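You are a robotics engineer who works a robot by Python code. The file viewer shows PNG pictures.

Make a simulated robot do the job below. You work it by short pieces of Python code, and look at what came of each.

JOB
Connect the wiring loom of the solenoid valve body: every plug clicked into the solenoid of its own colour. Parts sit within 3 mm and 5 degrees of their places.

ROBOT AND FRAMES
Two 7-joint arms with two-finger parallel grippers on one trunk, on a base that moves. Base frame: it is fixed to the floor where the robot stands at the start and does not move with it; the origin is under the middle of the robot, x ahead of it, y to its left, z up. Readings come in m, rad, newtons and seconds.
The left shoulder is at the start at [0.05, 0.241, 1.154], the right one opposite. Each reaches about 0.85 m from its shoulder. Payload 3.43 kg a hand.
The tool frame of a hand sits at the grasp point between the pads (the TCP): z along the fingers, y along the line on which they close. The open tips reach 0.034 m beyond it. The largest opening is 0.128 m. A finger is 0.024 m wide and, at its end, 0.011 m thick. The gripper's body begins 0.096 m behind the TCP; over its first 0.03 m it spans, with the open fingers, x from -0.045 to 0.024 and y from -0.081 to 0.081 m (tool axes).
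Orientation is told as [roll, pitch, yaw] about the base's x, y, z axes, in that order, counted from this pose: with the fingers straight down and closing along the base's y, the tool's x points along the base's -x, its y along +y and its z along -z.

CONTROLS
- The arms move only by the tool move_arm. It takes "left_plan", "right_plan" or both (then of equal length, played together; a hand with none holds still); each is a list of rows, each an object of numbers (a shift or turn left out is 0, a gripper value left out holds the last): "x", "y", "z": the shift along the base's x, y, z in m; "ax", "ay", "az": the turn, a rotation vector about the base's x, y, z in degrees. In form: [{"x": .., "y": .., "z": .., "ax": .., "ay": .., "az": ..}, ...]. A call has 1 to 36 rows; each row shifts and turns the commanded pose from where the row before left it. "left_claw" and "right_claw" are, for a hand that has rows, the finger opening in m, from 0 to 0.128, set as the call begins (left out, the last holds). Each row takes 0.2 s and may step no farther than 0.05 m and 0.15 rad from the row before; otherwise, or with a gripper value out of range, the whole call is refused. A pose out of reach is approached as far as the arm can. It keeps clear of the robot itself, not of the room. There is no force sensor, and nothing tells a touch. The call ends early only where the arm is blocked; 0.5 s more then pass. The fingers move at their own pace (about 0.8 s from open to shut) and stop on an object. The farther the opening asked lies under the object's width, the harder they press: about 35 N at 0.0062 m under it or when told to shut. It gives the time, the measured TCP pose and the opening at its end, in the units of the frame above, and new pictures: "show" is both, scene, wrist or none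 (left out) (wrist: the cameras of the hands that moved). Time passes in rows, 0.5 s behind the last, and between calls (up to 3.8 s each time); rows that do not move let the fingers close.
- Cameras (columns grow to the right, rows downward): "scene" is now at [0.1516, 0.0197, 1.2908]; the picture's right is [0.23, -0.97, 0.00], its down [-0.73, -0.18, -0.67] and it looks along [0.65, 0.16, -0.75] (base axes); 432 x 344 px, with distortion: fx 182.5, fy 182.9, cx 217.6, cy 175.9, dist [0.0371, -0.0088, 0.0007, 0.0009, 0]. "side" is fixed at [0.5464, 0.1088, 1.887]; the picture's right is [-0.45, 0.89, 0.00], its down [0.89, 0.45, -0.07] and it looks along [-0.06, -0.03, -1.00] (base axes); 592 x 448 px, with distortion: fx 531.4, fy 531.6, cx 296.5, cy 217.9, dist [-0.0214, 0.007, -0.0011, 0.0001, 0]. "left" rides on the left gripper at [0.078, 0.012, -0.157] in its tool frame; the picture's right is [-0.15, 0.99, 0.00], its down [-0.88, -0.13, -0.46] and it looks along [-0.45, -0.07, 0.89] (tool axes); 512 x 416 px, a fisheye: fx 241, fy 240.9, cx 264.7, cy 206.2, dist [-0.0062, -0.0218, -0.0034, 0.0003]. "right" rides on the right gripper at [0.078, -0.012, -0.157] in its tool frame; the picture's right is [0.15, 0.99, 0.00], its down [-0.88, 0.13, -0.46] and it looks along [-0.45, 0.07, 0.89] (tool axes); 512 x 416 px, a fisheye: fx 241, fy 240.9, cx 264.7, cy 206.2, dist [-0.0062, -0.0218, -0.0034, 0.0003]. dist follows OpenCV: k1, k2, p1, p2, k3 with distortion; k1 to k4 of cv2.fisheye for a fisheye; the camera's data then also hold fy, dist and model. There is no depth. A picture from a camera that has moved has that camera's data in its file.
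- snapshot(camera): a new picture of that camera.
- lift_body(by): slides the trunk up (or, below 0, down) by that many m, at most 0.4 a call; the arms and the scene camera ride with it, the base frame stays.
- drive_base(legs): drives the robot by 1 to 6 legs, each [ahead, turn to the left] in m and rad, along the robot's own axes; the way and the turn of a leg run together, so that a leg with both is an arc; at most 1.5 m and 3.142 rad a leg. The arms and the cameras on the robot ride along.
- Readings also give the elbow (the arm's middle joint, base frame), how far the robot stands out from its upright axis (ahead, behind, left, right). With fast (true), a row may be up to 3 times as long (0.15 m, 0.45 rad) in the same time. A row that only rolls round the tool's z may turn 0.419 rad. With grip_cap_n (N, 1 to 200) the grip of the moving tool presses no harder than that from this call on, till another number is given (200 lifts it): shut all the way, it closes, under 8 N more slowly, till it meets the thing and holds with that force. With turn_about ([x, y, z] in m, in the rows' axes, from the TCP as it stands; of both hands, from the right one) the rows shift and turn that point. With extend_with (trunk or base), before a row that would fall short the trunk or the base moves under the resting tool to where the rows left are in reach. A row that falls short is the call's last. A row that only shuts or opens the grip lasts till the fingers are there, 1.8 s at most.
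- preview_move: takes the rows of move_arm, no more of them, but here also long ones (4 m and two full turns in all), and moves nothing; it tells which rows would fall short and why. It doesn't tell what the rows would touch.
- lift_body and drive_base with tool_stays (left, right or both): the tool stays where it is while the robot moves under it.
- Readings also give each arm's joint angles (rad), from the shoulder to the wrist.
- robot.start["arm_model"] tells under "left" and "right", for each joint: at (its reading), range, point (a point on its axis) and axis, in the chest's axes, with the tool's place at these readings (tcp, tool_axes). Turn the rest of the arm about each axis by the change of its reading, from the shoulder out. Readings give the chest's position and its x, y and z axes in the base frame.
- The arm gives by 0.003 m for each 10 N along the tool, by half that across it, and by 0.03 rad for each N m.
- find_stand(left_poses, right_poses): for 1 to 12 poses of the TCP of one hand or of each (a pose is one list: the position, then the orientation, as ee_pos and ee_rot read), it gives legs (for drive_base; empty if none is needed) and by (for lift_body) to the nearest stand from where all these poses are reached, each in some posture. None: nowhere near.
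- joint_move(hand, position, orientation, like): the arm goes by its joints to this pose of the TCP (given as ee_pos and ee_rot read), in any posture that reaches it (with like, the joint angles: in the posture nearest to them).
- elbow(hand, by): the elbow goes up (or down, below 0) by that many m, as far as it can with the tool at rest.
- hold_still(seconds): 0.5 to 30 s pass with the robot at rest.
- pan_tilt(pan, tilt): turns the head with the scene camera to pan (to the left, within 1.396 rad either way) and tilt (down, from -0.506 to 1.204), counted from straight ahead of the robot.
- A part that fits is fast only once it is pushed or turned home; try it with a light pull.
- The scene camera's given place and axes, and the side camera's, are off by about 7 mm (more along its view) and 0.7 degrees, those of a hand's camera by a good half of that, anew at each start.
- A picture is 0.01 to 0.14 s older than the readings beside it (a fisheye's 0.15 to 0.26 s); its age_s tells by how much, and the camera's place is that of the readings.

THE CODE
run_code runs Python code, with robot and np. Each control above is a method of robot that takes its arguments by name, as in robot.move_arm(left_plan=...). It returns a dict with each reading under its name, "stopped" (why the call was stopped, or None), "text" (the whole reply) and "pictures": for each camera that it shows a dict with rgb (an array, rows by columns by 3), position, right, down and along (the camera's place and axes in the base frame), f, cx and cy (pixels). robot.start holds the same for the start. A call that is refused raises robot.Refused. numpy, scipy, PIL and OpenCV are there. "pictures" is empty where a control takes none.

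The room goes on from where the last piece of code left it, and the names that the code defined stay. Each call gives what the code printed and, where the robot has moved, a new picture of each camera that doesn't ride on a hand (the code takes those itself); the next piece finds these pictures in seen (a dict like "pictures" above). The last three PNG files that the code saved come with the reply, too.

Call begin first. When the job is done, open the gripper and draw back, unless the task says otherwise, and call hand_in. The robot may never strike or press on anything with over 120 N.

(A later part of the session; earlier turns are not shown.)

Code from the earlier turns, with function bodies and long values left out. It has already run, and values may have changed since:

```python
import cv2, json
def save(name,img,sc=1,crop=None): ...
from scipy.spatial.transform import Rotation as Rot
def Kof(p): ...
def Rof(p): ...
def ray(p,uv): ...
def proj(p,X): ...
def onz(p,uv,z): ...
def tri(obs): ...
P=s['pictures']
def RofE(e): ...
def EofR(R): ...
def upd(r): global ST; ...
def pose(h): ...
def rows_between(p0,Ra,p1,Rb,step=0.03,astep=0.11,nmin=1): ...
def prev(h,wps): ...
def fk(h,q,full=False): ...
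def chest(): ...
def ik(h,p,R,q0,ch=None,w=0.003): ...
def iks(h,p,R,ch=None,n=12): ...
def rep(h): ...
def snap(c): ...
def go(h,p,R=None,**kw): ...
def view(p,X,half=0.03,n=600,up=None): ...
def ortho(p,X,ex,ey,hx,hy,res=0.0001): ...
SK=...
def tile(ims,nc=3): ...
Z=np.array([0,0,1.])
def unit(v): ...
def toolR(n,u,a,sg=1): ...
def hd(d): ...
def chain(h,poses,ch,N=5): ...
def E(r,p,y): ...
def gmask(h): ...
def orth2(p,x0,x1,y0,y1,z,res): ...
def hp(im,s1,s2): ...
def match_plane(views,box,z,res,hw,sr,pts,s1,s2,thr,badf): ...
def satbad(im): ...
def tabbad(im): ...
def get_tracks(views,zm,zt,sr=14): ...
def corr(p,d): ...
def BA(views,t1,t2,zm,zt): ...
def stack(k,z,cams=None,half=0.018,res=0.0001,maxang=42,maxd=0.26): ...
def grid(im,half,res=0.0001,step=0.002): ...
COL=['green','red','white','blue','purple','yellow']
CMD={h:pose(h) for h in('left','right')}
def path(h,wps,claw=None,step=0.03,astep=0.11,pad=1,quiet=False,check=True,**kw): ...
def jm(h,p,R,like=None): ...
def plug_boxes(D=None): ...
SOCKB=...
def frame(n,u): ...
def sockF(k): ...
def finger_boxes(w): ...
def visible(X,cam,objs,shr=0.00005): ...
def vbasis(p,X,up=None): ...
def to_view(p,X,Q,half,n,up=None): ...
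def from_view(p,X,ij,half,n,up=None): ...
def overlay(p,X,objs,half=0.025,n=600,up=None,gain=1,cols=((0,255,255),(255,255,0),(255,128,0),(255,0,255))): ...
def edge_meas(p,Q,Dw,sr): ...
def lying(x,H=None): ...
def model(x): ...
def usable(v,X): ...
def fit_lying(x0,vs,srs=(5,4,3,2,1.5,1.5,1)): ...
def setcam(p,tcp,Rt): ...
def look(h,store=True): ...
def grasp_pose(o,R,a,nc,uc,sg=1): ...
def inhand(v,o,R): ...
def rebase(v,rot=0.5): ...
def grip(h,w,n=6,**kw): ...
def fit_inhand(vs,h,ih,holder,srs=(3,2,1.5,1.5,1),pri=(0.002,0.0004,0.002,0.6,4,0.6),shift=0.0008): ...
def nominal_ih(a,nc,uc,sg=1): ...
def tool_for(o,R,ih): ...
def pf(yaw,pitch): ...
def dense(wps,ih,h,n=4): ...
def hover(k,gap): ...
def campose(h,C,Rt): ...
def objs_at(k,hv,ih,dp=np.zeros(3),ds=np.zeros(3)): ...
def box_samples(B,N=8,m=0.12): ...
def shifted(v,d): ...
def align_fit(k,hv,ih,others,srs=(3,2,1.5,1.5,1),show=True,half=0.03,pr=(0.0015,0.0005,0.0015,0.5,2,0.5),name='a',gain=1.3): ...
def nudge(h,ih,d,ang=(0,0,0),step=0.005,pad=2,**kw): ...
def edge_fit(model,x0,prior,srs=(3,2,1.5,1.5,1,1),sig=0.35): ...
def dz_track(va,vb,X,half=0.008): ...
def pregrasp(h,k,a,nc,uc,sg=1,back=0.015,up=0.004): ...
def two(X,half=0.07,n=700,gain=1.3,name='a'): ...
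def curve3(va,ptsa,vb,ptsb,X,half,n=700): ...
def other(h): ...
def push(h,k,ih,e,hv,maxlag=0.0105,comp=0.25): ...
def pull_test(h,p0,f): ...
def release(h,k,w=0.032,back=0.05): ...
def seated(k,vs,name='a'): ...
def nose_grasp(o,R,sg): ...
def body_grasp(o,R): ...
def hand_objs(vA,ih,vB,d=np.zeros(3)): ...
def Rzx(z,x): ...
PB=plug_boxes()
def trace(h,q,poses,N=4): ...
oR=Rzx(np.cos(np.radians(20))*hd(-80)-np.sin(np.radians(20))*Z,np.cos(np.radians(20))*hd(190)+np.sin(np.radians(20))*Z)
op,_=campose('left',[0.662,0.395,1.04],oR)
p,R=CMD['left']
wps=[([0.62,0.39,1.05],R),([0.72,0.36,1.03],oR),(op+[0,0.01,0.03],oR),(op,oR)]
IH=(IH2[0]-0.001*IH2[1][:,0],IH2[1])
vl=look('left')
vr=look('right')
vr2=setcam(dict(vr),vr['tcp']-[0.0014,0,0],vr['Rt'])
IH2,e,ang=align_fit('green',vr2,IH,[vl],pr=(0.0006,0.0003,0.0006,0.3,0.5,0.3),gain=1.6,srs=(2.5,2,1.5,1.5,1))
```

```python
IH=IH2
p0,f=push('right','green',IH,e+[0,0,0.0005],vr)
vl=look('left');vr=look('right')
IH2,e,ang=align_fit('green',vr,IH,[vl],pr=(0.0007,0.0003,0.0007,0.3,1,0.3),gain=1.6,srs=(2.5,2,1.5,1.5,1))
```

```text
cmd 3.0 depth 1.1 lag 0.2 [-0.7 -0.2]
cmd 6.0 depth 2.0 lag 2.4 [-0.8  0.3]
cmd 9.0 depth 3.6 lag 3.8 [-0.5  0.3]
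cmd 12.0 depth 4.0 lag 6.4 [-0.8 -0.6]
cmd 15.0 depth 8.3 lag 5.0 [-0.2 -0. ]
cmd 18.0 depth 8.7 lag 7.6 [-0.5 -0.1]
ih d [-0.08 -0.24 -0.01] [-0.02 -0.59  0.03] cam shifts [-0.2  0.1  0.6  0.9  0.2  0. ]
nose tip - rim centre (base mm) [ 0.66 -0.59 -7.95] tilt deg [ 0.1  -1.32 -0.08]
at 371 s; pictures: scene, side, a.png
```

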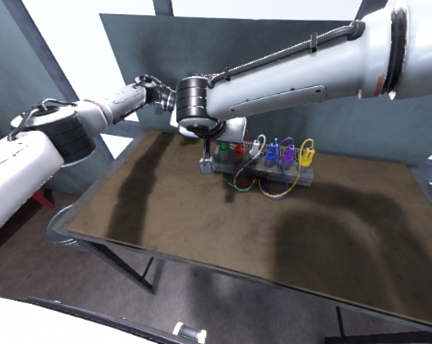

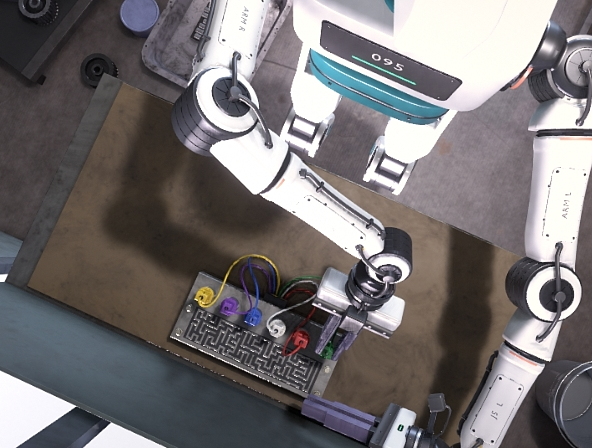

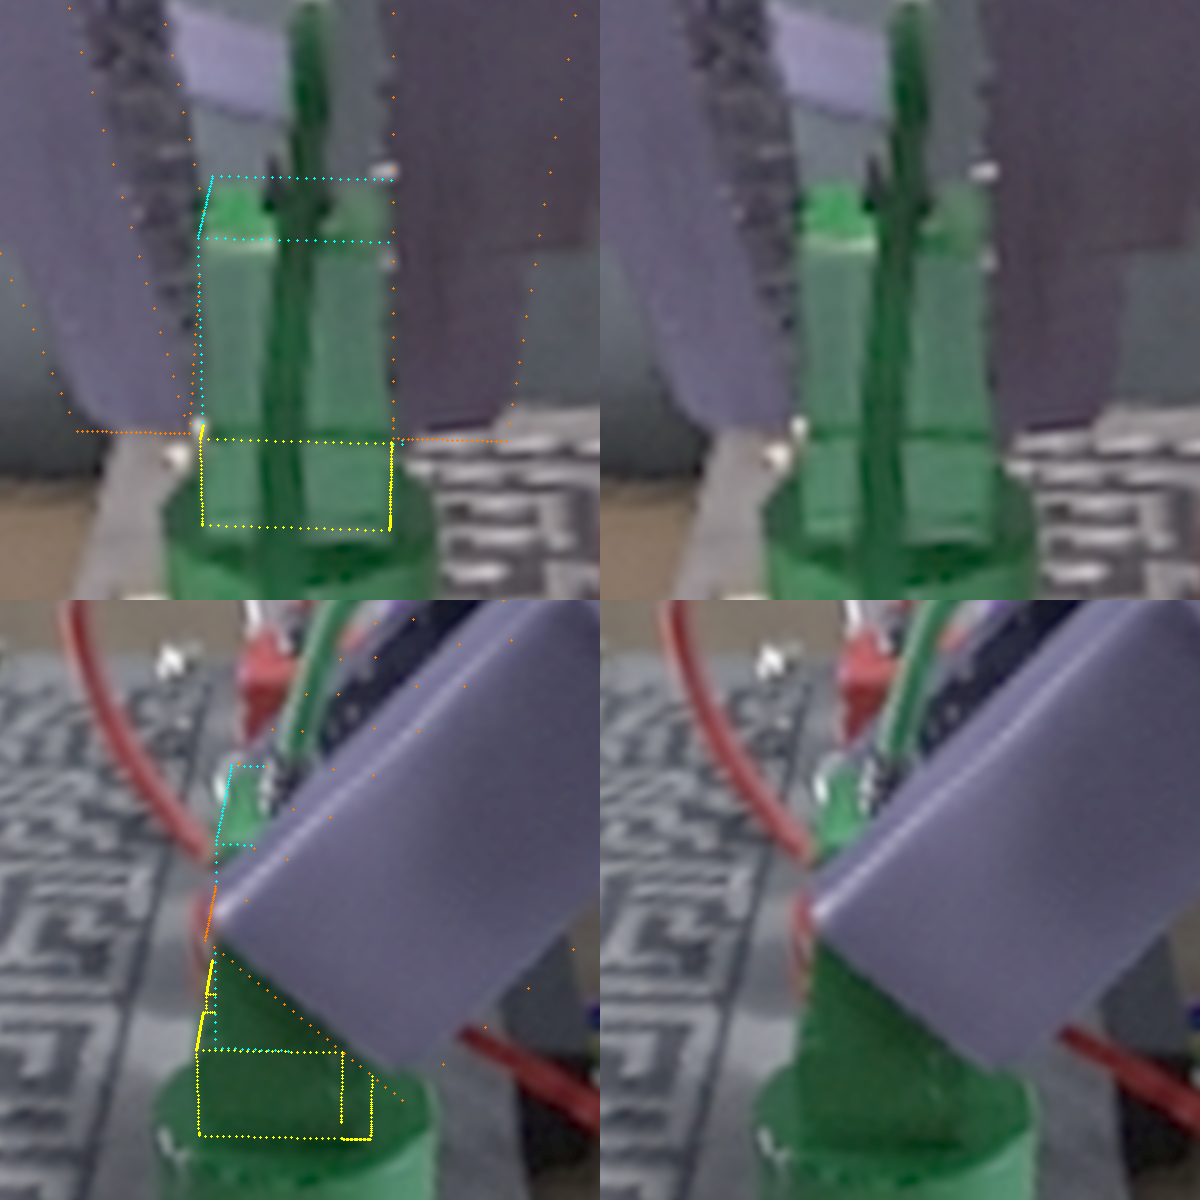

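```python
pv=pull_test('right',p0,f)
release('right','green',w=0.032,back=0.08)
vl=look('left');vr=look('right'); seated('green',[vl,vr]); save('b',vr,2)
```

```text
pull cmd 0.0 moved 0.6 [ 0.4 -0.8]
pull cmd 4.0 moved 0.5 [ 0.9 -1. ]
pull cmd 0.0 moved 0.3 [ 0.3 -0.9]
right width 0.0318
right [0.5998, 0.2314, 1.0436] [-0.005, -0.73, 0.051] w 0.0318 q [2.115, -0.157, -1.883, 1.567, 1.382, -1.29, 1.772] t 377.7
  err mm [ 1.4  0.9 -0.8] deg [-0.07 -0.14  0.13]
at 378 s; pictures: scene, side, a.png, b.png
```

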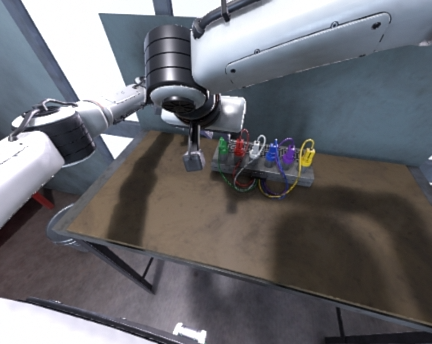

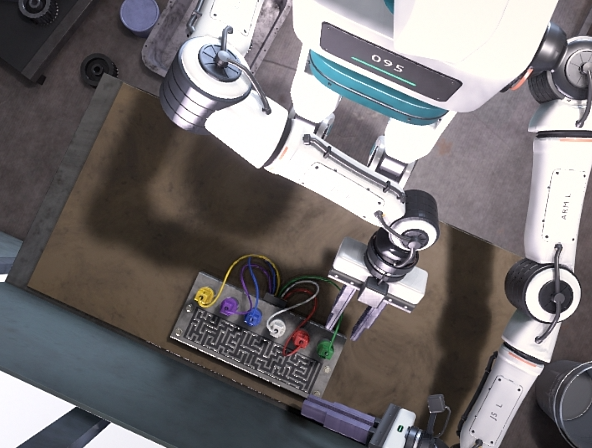

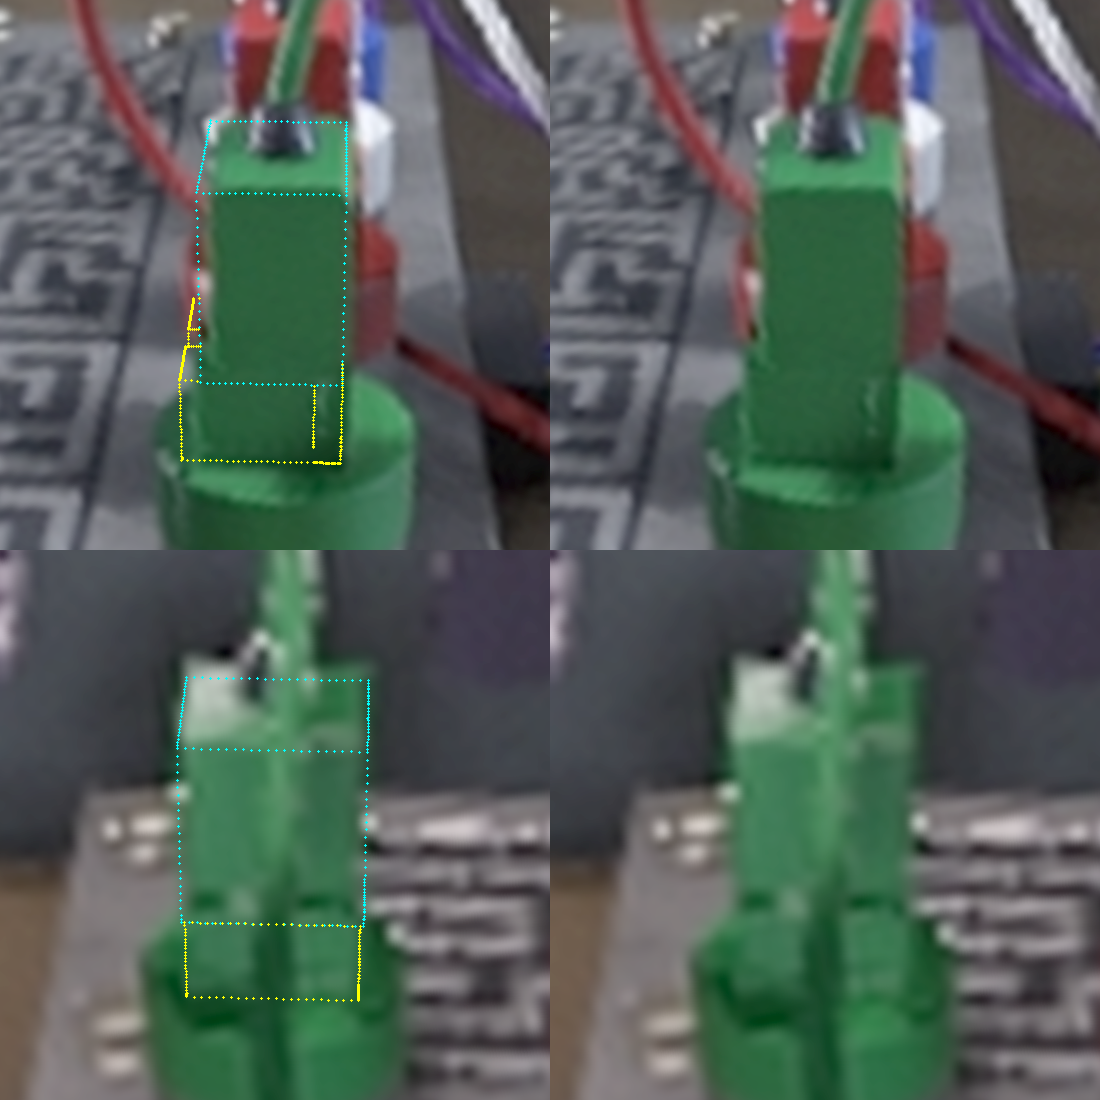

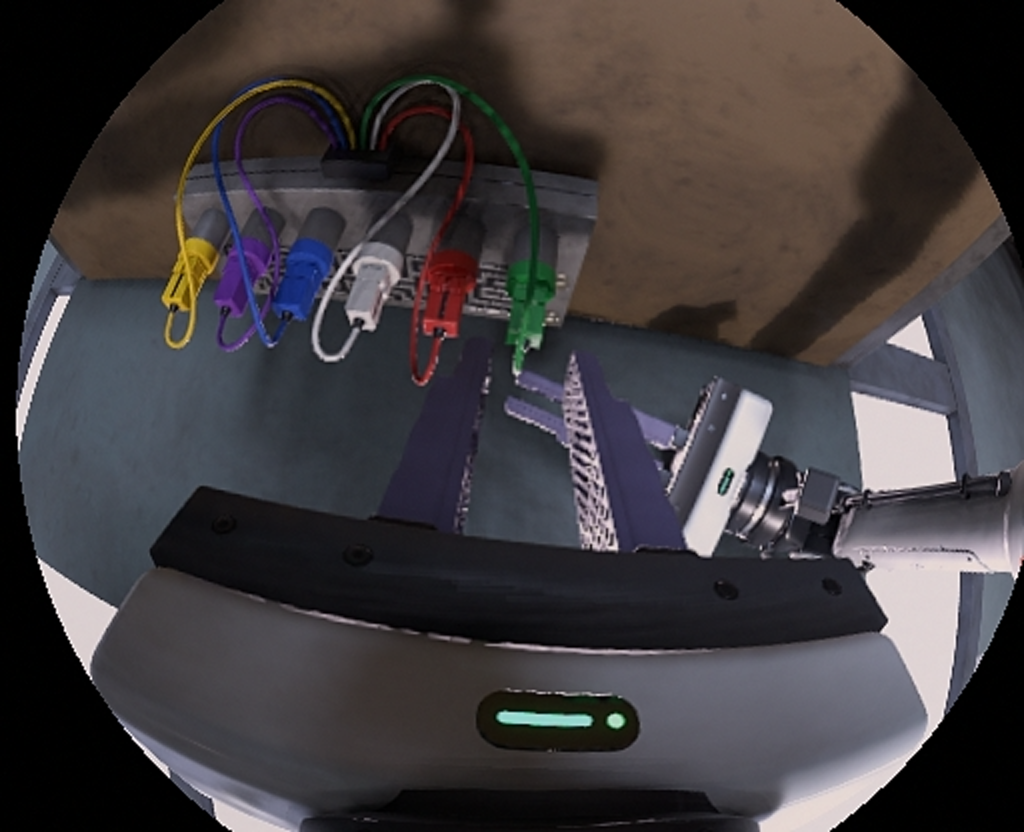

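```python
p,R=CMD['left']
path('left',[(p+[-0.01,0.04,0.06],R),([0.68,0.42,1.07],E(-35,0,15)),([0.52,0.48,1.10],E(0,-10,30))])
path('right',[(CMD['right'][0]+[-0.01,-0.02,0.05],None)])
FV=[]
for y in(0.18,0.05):
    op,oR=campose('right',[0.50,y,1.02],E(0,-72,8))
    path('right',[(op+[-0.02,0,0.03],oR),(op,oR)],pad=2); FV.append(look('right'))
ims=[]
for i,k in enumerate(COL):
    v=FV[0 if i<3 else 1]; so,sR=hover(k,-0.0079)
    def model(x):
        q=shifted(v,x[6:9]); R=Rot.from_rotvec(np.radians(x[3:6])).as_matrix()@sR
        a=(PB,so+x[:3],R); b=(SOCKB,*sockF(k)); return [(q,a,[b]),(q,b,[a])]
    x,sd_=edge_fit(model,np.zeros(9),[0.0005,0.001,0.0015,2,2,2,0.001,0.001,0.001],srs=(2,1.5,1.5,1))
    print(k,'off mm',(x[:3]*1e3).round(1),'deg',x[3:6].round(1))
    ims.append(overlay(v,SK[k]+0.005*Z,[],0.028,450,up=Z,gain=1.4))
save('a',tile(ims,3)); save('b',np.hstack([v['rgb'][::-1,::-1] for v in FV]),1.5)
```

```text
left [0.5179, 0.4818, 1.1003] [0.003, -0.18, 0.523] w 0.0097 q [2.211, 1.178, -1.772, 1.88, -1.389, 1.803, -1.974] t 381.7
  err mm [-2.1  1.8  0.3] deg [ 0.3  -0.19 -0.  ]
right [0.5876, 0.2114, 1.0933] [-0.005, -0.729, 0.051] w 0.0318 q [2.211, -0.072, -1.81, 1.634, 1.466, -1.342, 1.719] t 382.8
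  err mm [-0.8  0.9 -1.1] deg [-0.07 -0.08  0.13]
right [0.6679, 0.2147, 1.0437] [-0.01, -1.259, 0.151] w 0.0318 q [2.054, -0.166, -2.149, 1.719, 0.681, -1.306, 2.182] t 384.8
  err mm [-0.3 -0.4 -0.4] deg [-0.15 -0.16  0.11]
right [0.6679, 0.0846, 1.0441] [-0.008, -1.259, 0.15] w 0.0318 q [2.131, 0.211, -2.26, 2.093, 0.478, -1.297, 2.238] t 386.6
  err mm [-0.3 -0.5 -0. ] deg [-0.12 -0.15  0.16]
green off mm [ 0.2  0.3 -0. ] deg [-0.8  1.5 -1. ]
red off mm [ 0.1  0.2 -1.6] deg [1.1 1.2 0.7]
white off mm [0.1 0.5 0.1] deg [-0.2  0.4 -3.5]
blue off mm [0.1 0.6 1.3] deg [-0.1  1.8 -1.5]
purple off mm [0.1 0.2 1.4] deg [ 0.9  3.2 -1.5]
yellow off mm [ 0.1 -0.1  0.7] deg [0.5 1.2 0.8]
at 387 s; pictures: scene, side, a.png, b.png
```

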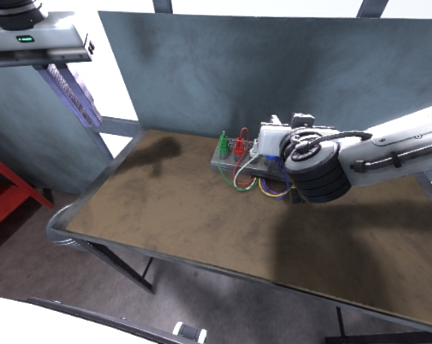

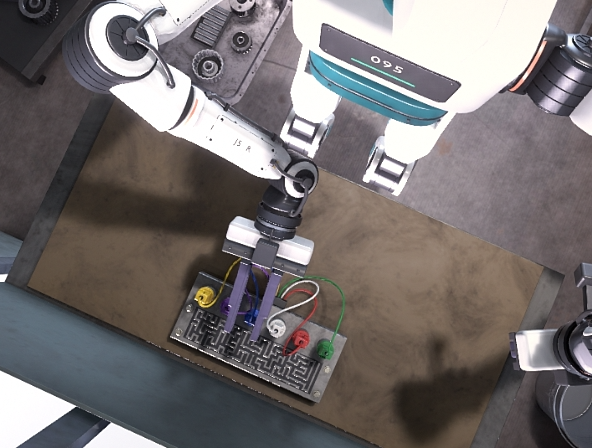

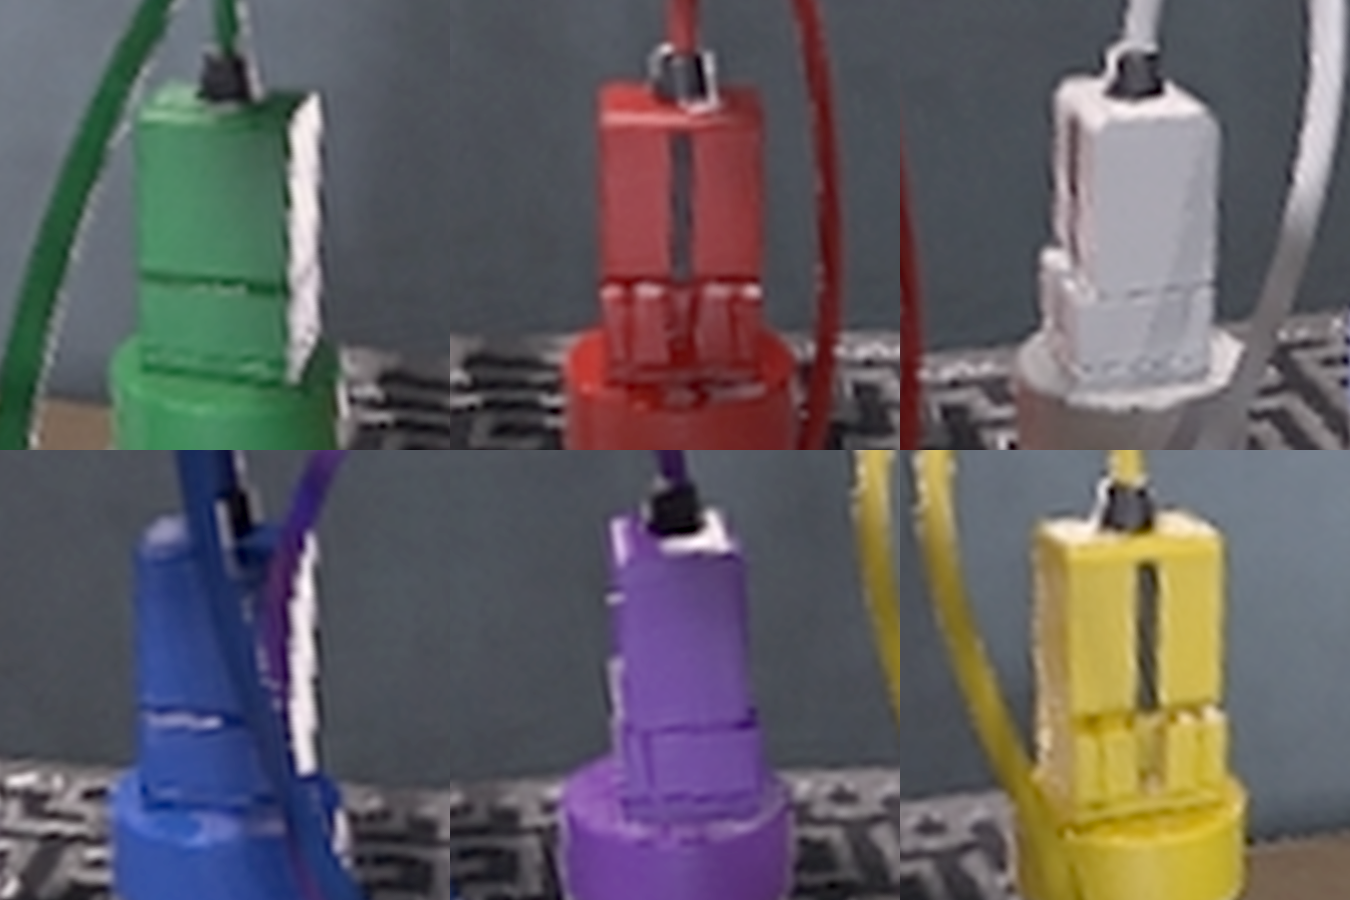

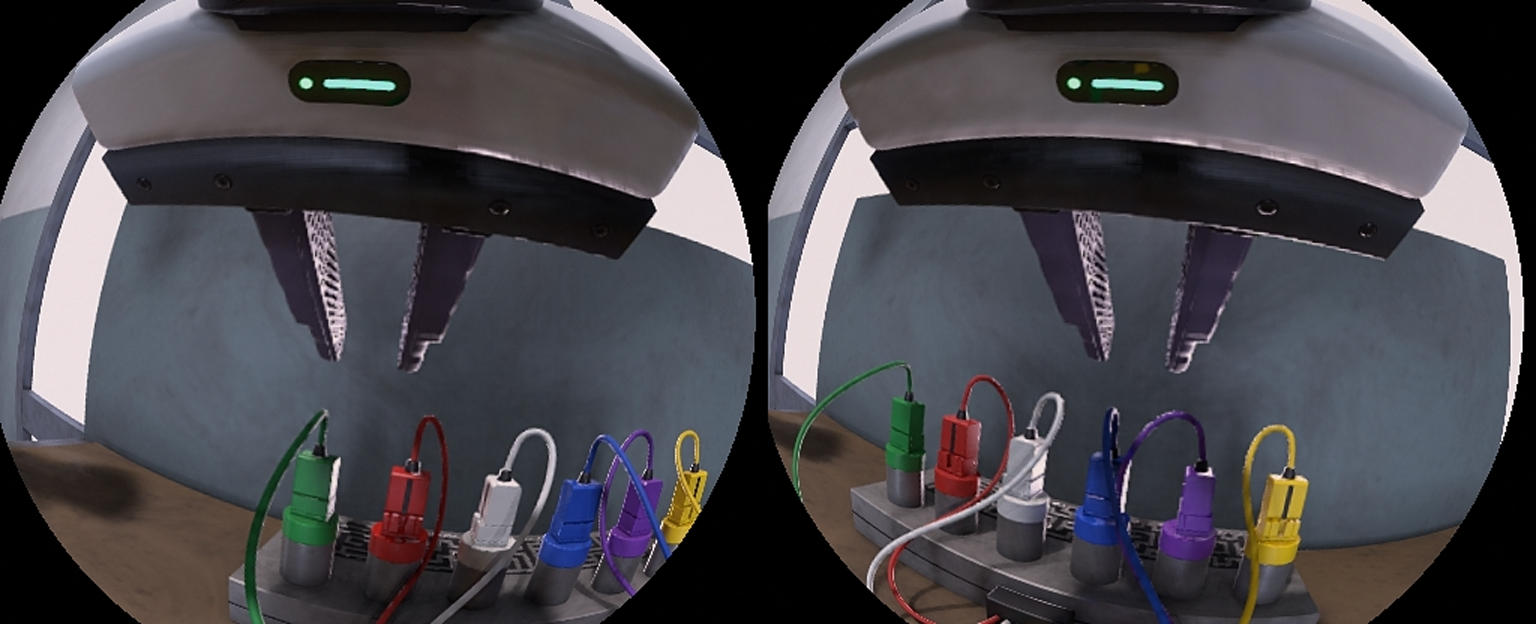

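```python
p,R=CMD['right']
path('right',[(p+[-0.03,-0.02,0.06],R),([0.55,-0.22,1.11],E(0,-25,15))])
upd(robot.move_arm(left_plan=[dict(x=0.)]*6,right_plan=[dict(x=0.)]*6,left_claw=0.128,right_claw=0.128))
upd(robot.hold_still(seconds=3)); rep('left');rep('right')
sv=snap('side'); sc_=snap('scene')
save('a',np.hstack([cv2.resize(x['rgb'][230:420,150:370],None,fx=3.2,fy=3.2,interpolation=cv2.INTER_CUBIC) for x in(P['side'],sv)]))
save('b',sc_,6,(195,110,335,215))
```

```text
right [0.5518, -0.2205, 1.1103] [0.001, -0.442, 0.266] w 0.0318 q [2.574, 1.323, -2.084, 2.054, 1.785, -1.484, 0.485] t 389.8
  err mm [ 1.8 -0.5  0.3] deg [ 0.13 -0.3   0.27]
left [0.5186, 0.4805, 1.1007] [0.001, -0.18, 0.523] w 0.1277 q [2.22, 1.171, -1.765, 1.864, -1.381, 1.819, -1.981] t 395.3
right [0.5509, -0.2214, 1.1095] [0.001, -0.44, 0.266] w 0.1282 q [2.573, 1.323, -2.084, 2.054, 1.784, -1.484, 0.485] t 395.3
at 395 s; pictures: scene, side, a.png, b.png
```

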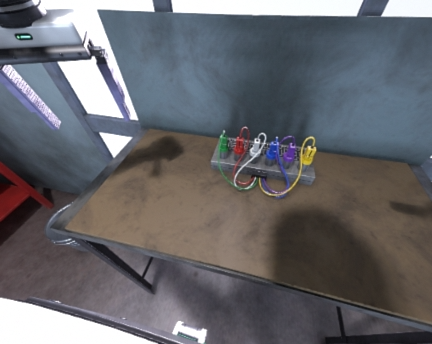

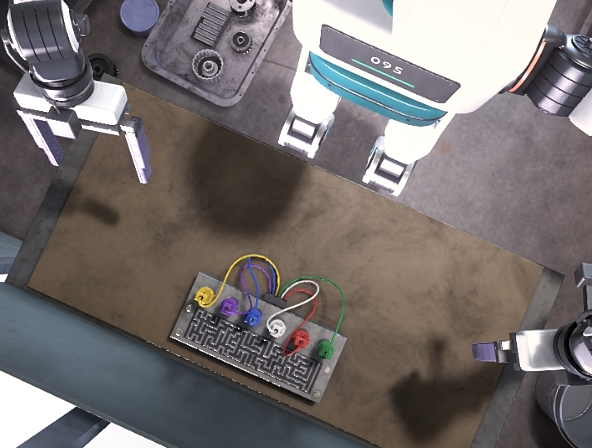

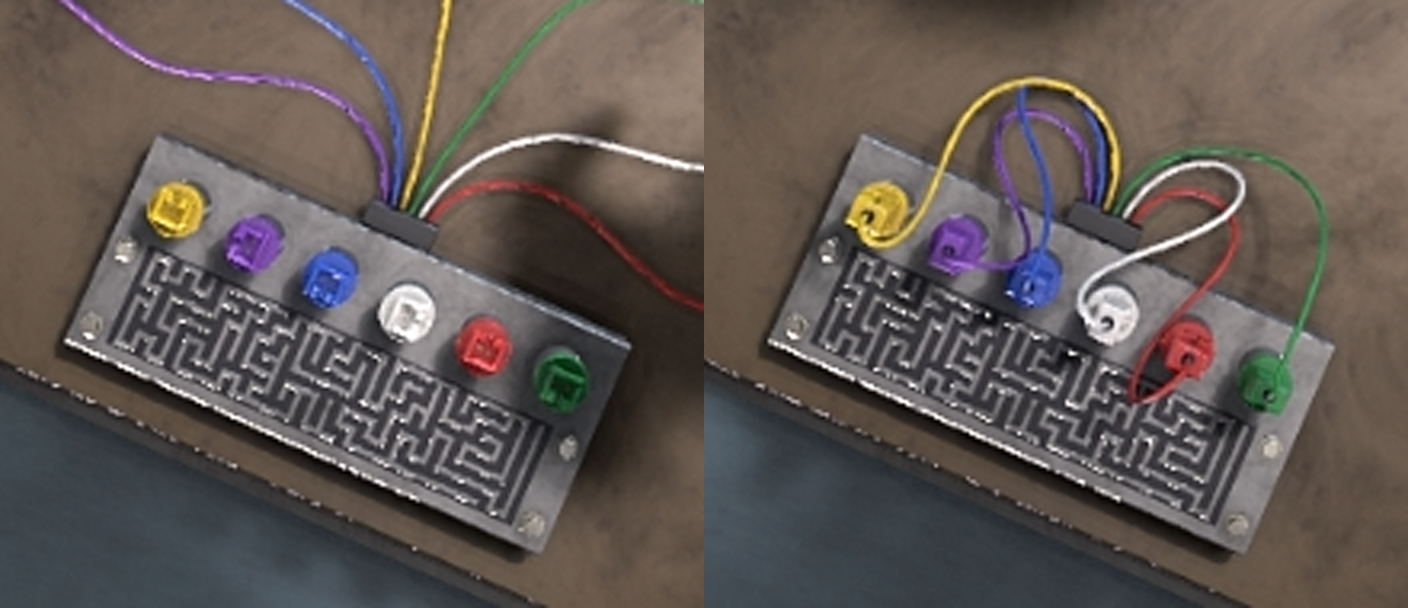

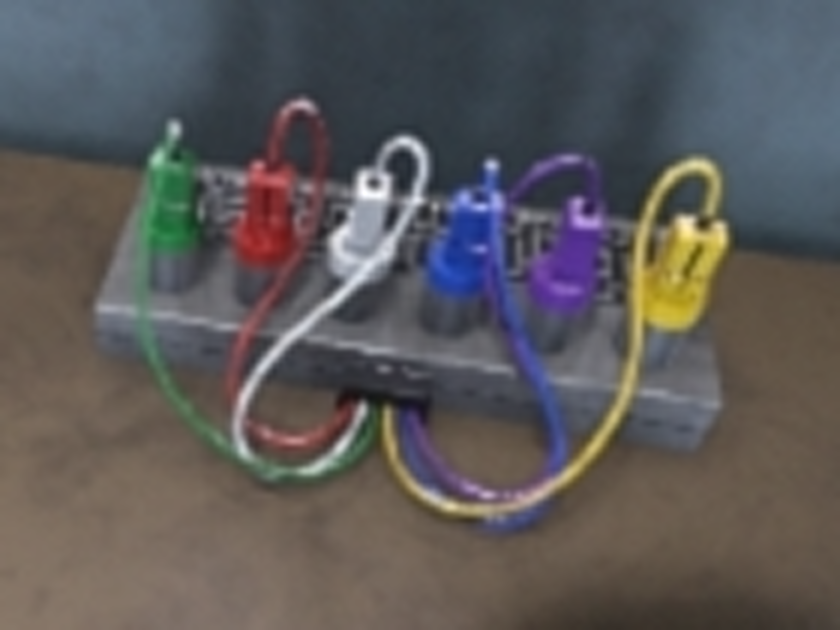

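Request:
hand_in()

```text
Handed in.
```

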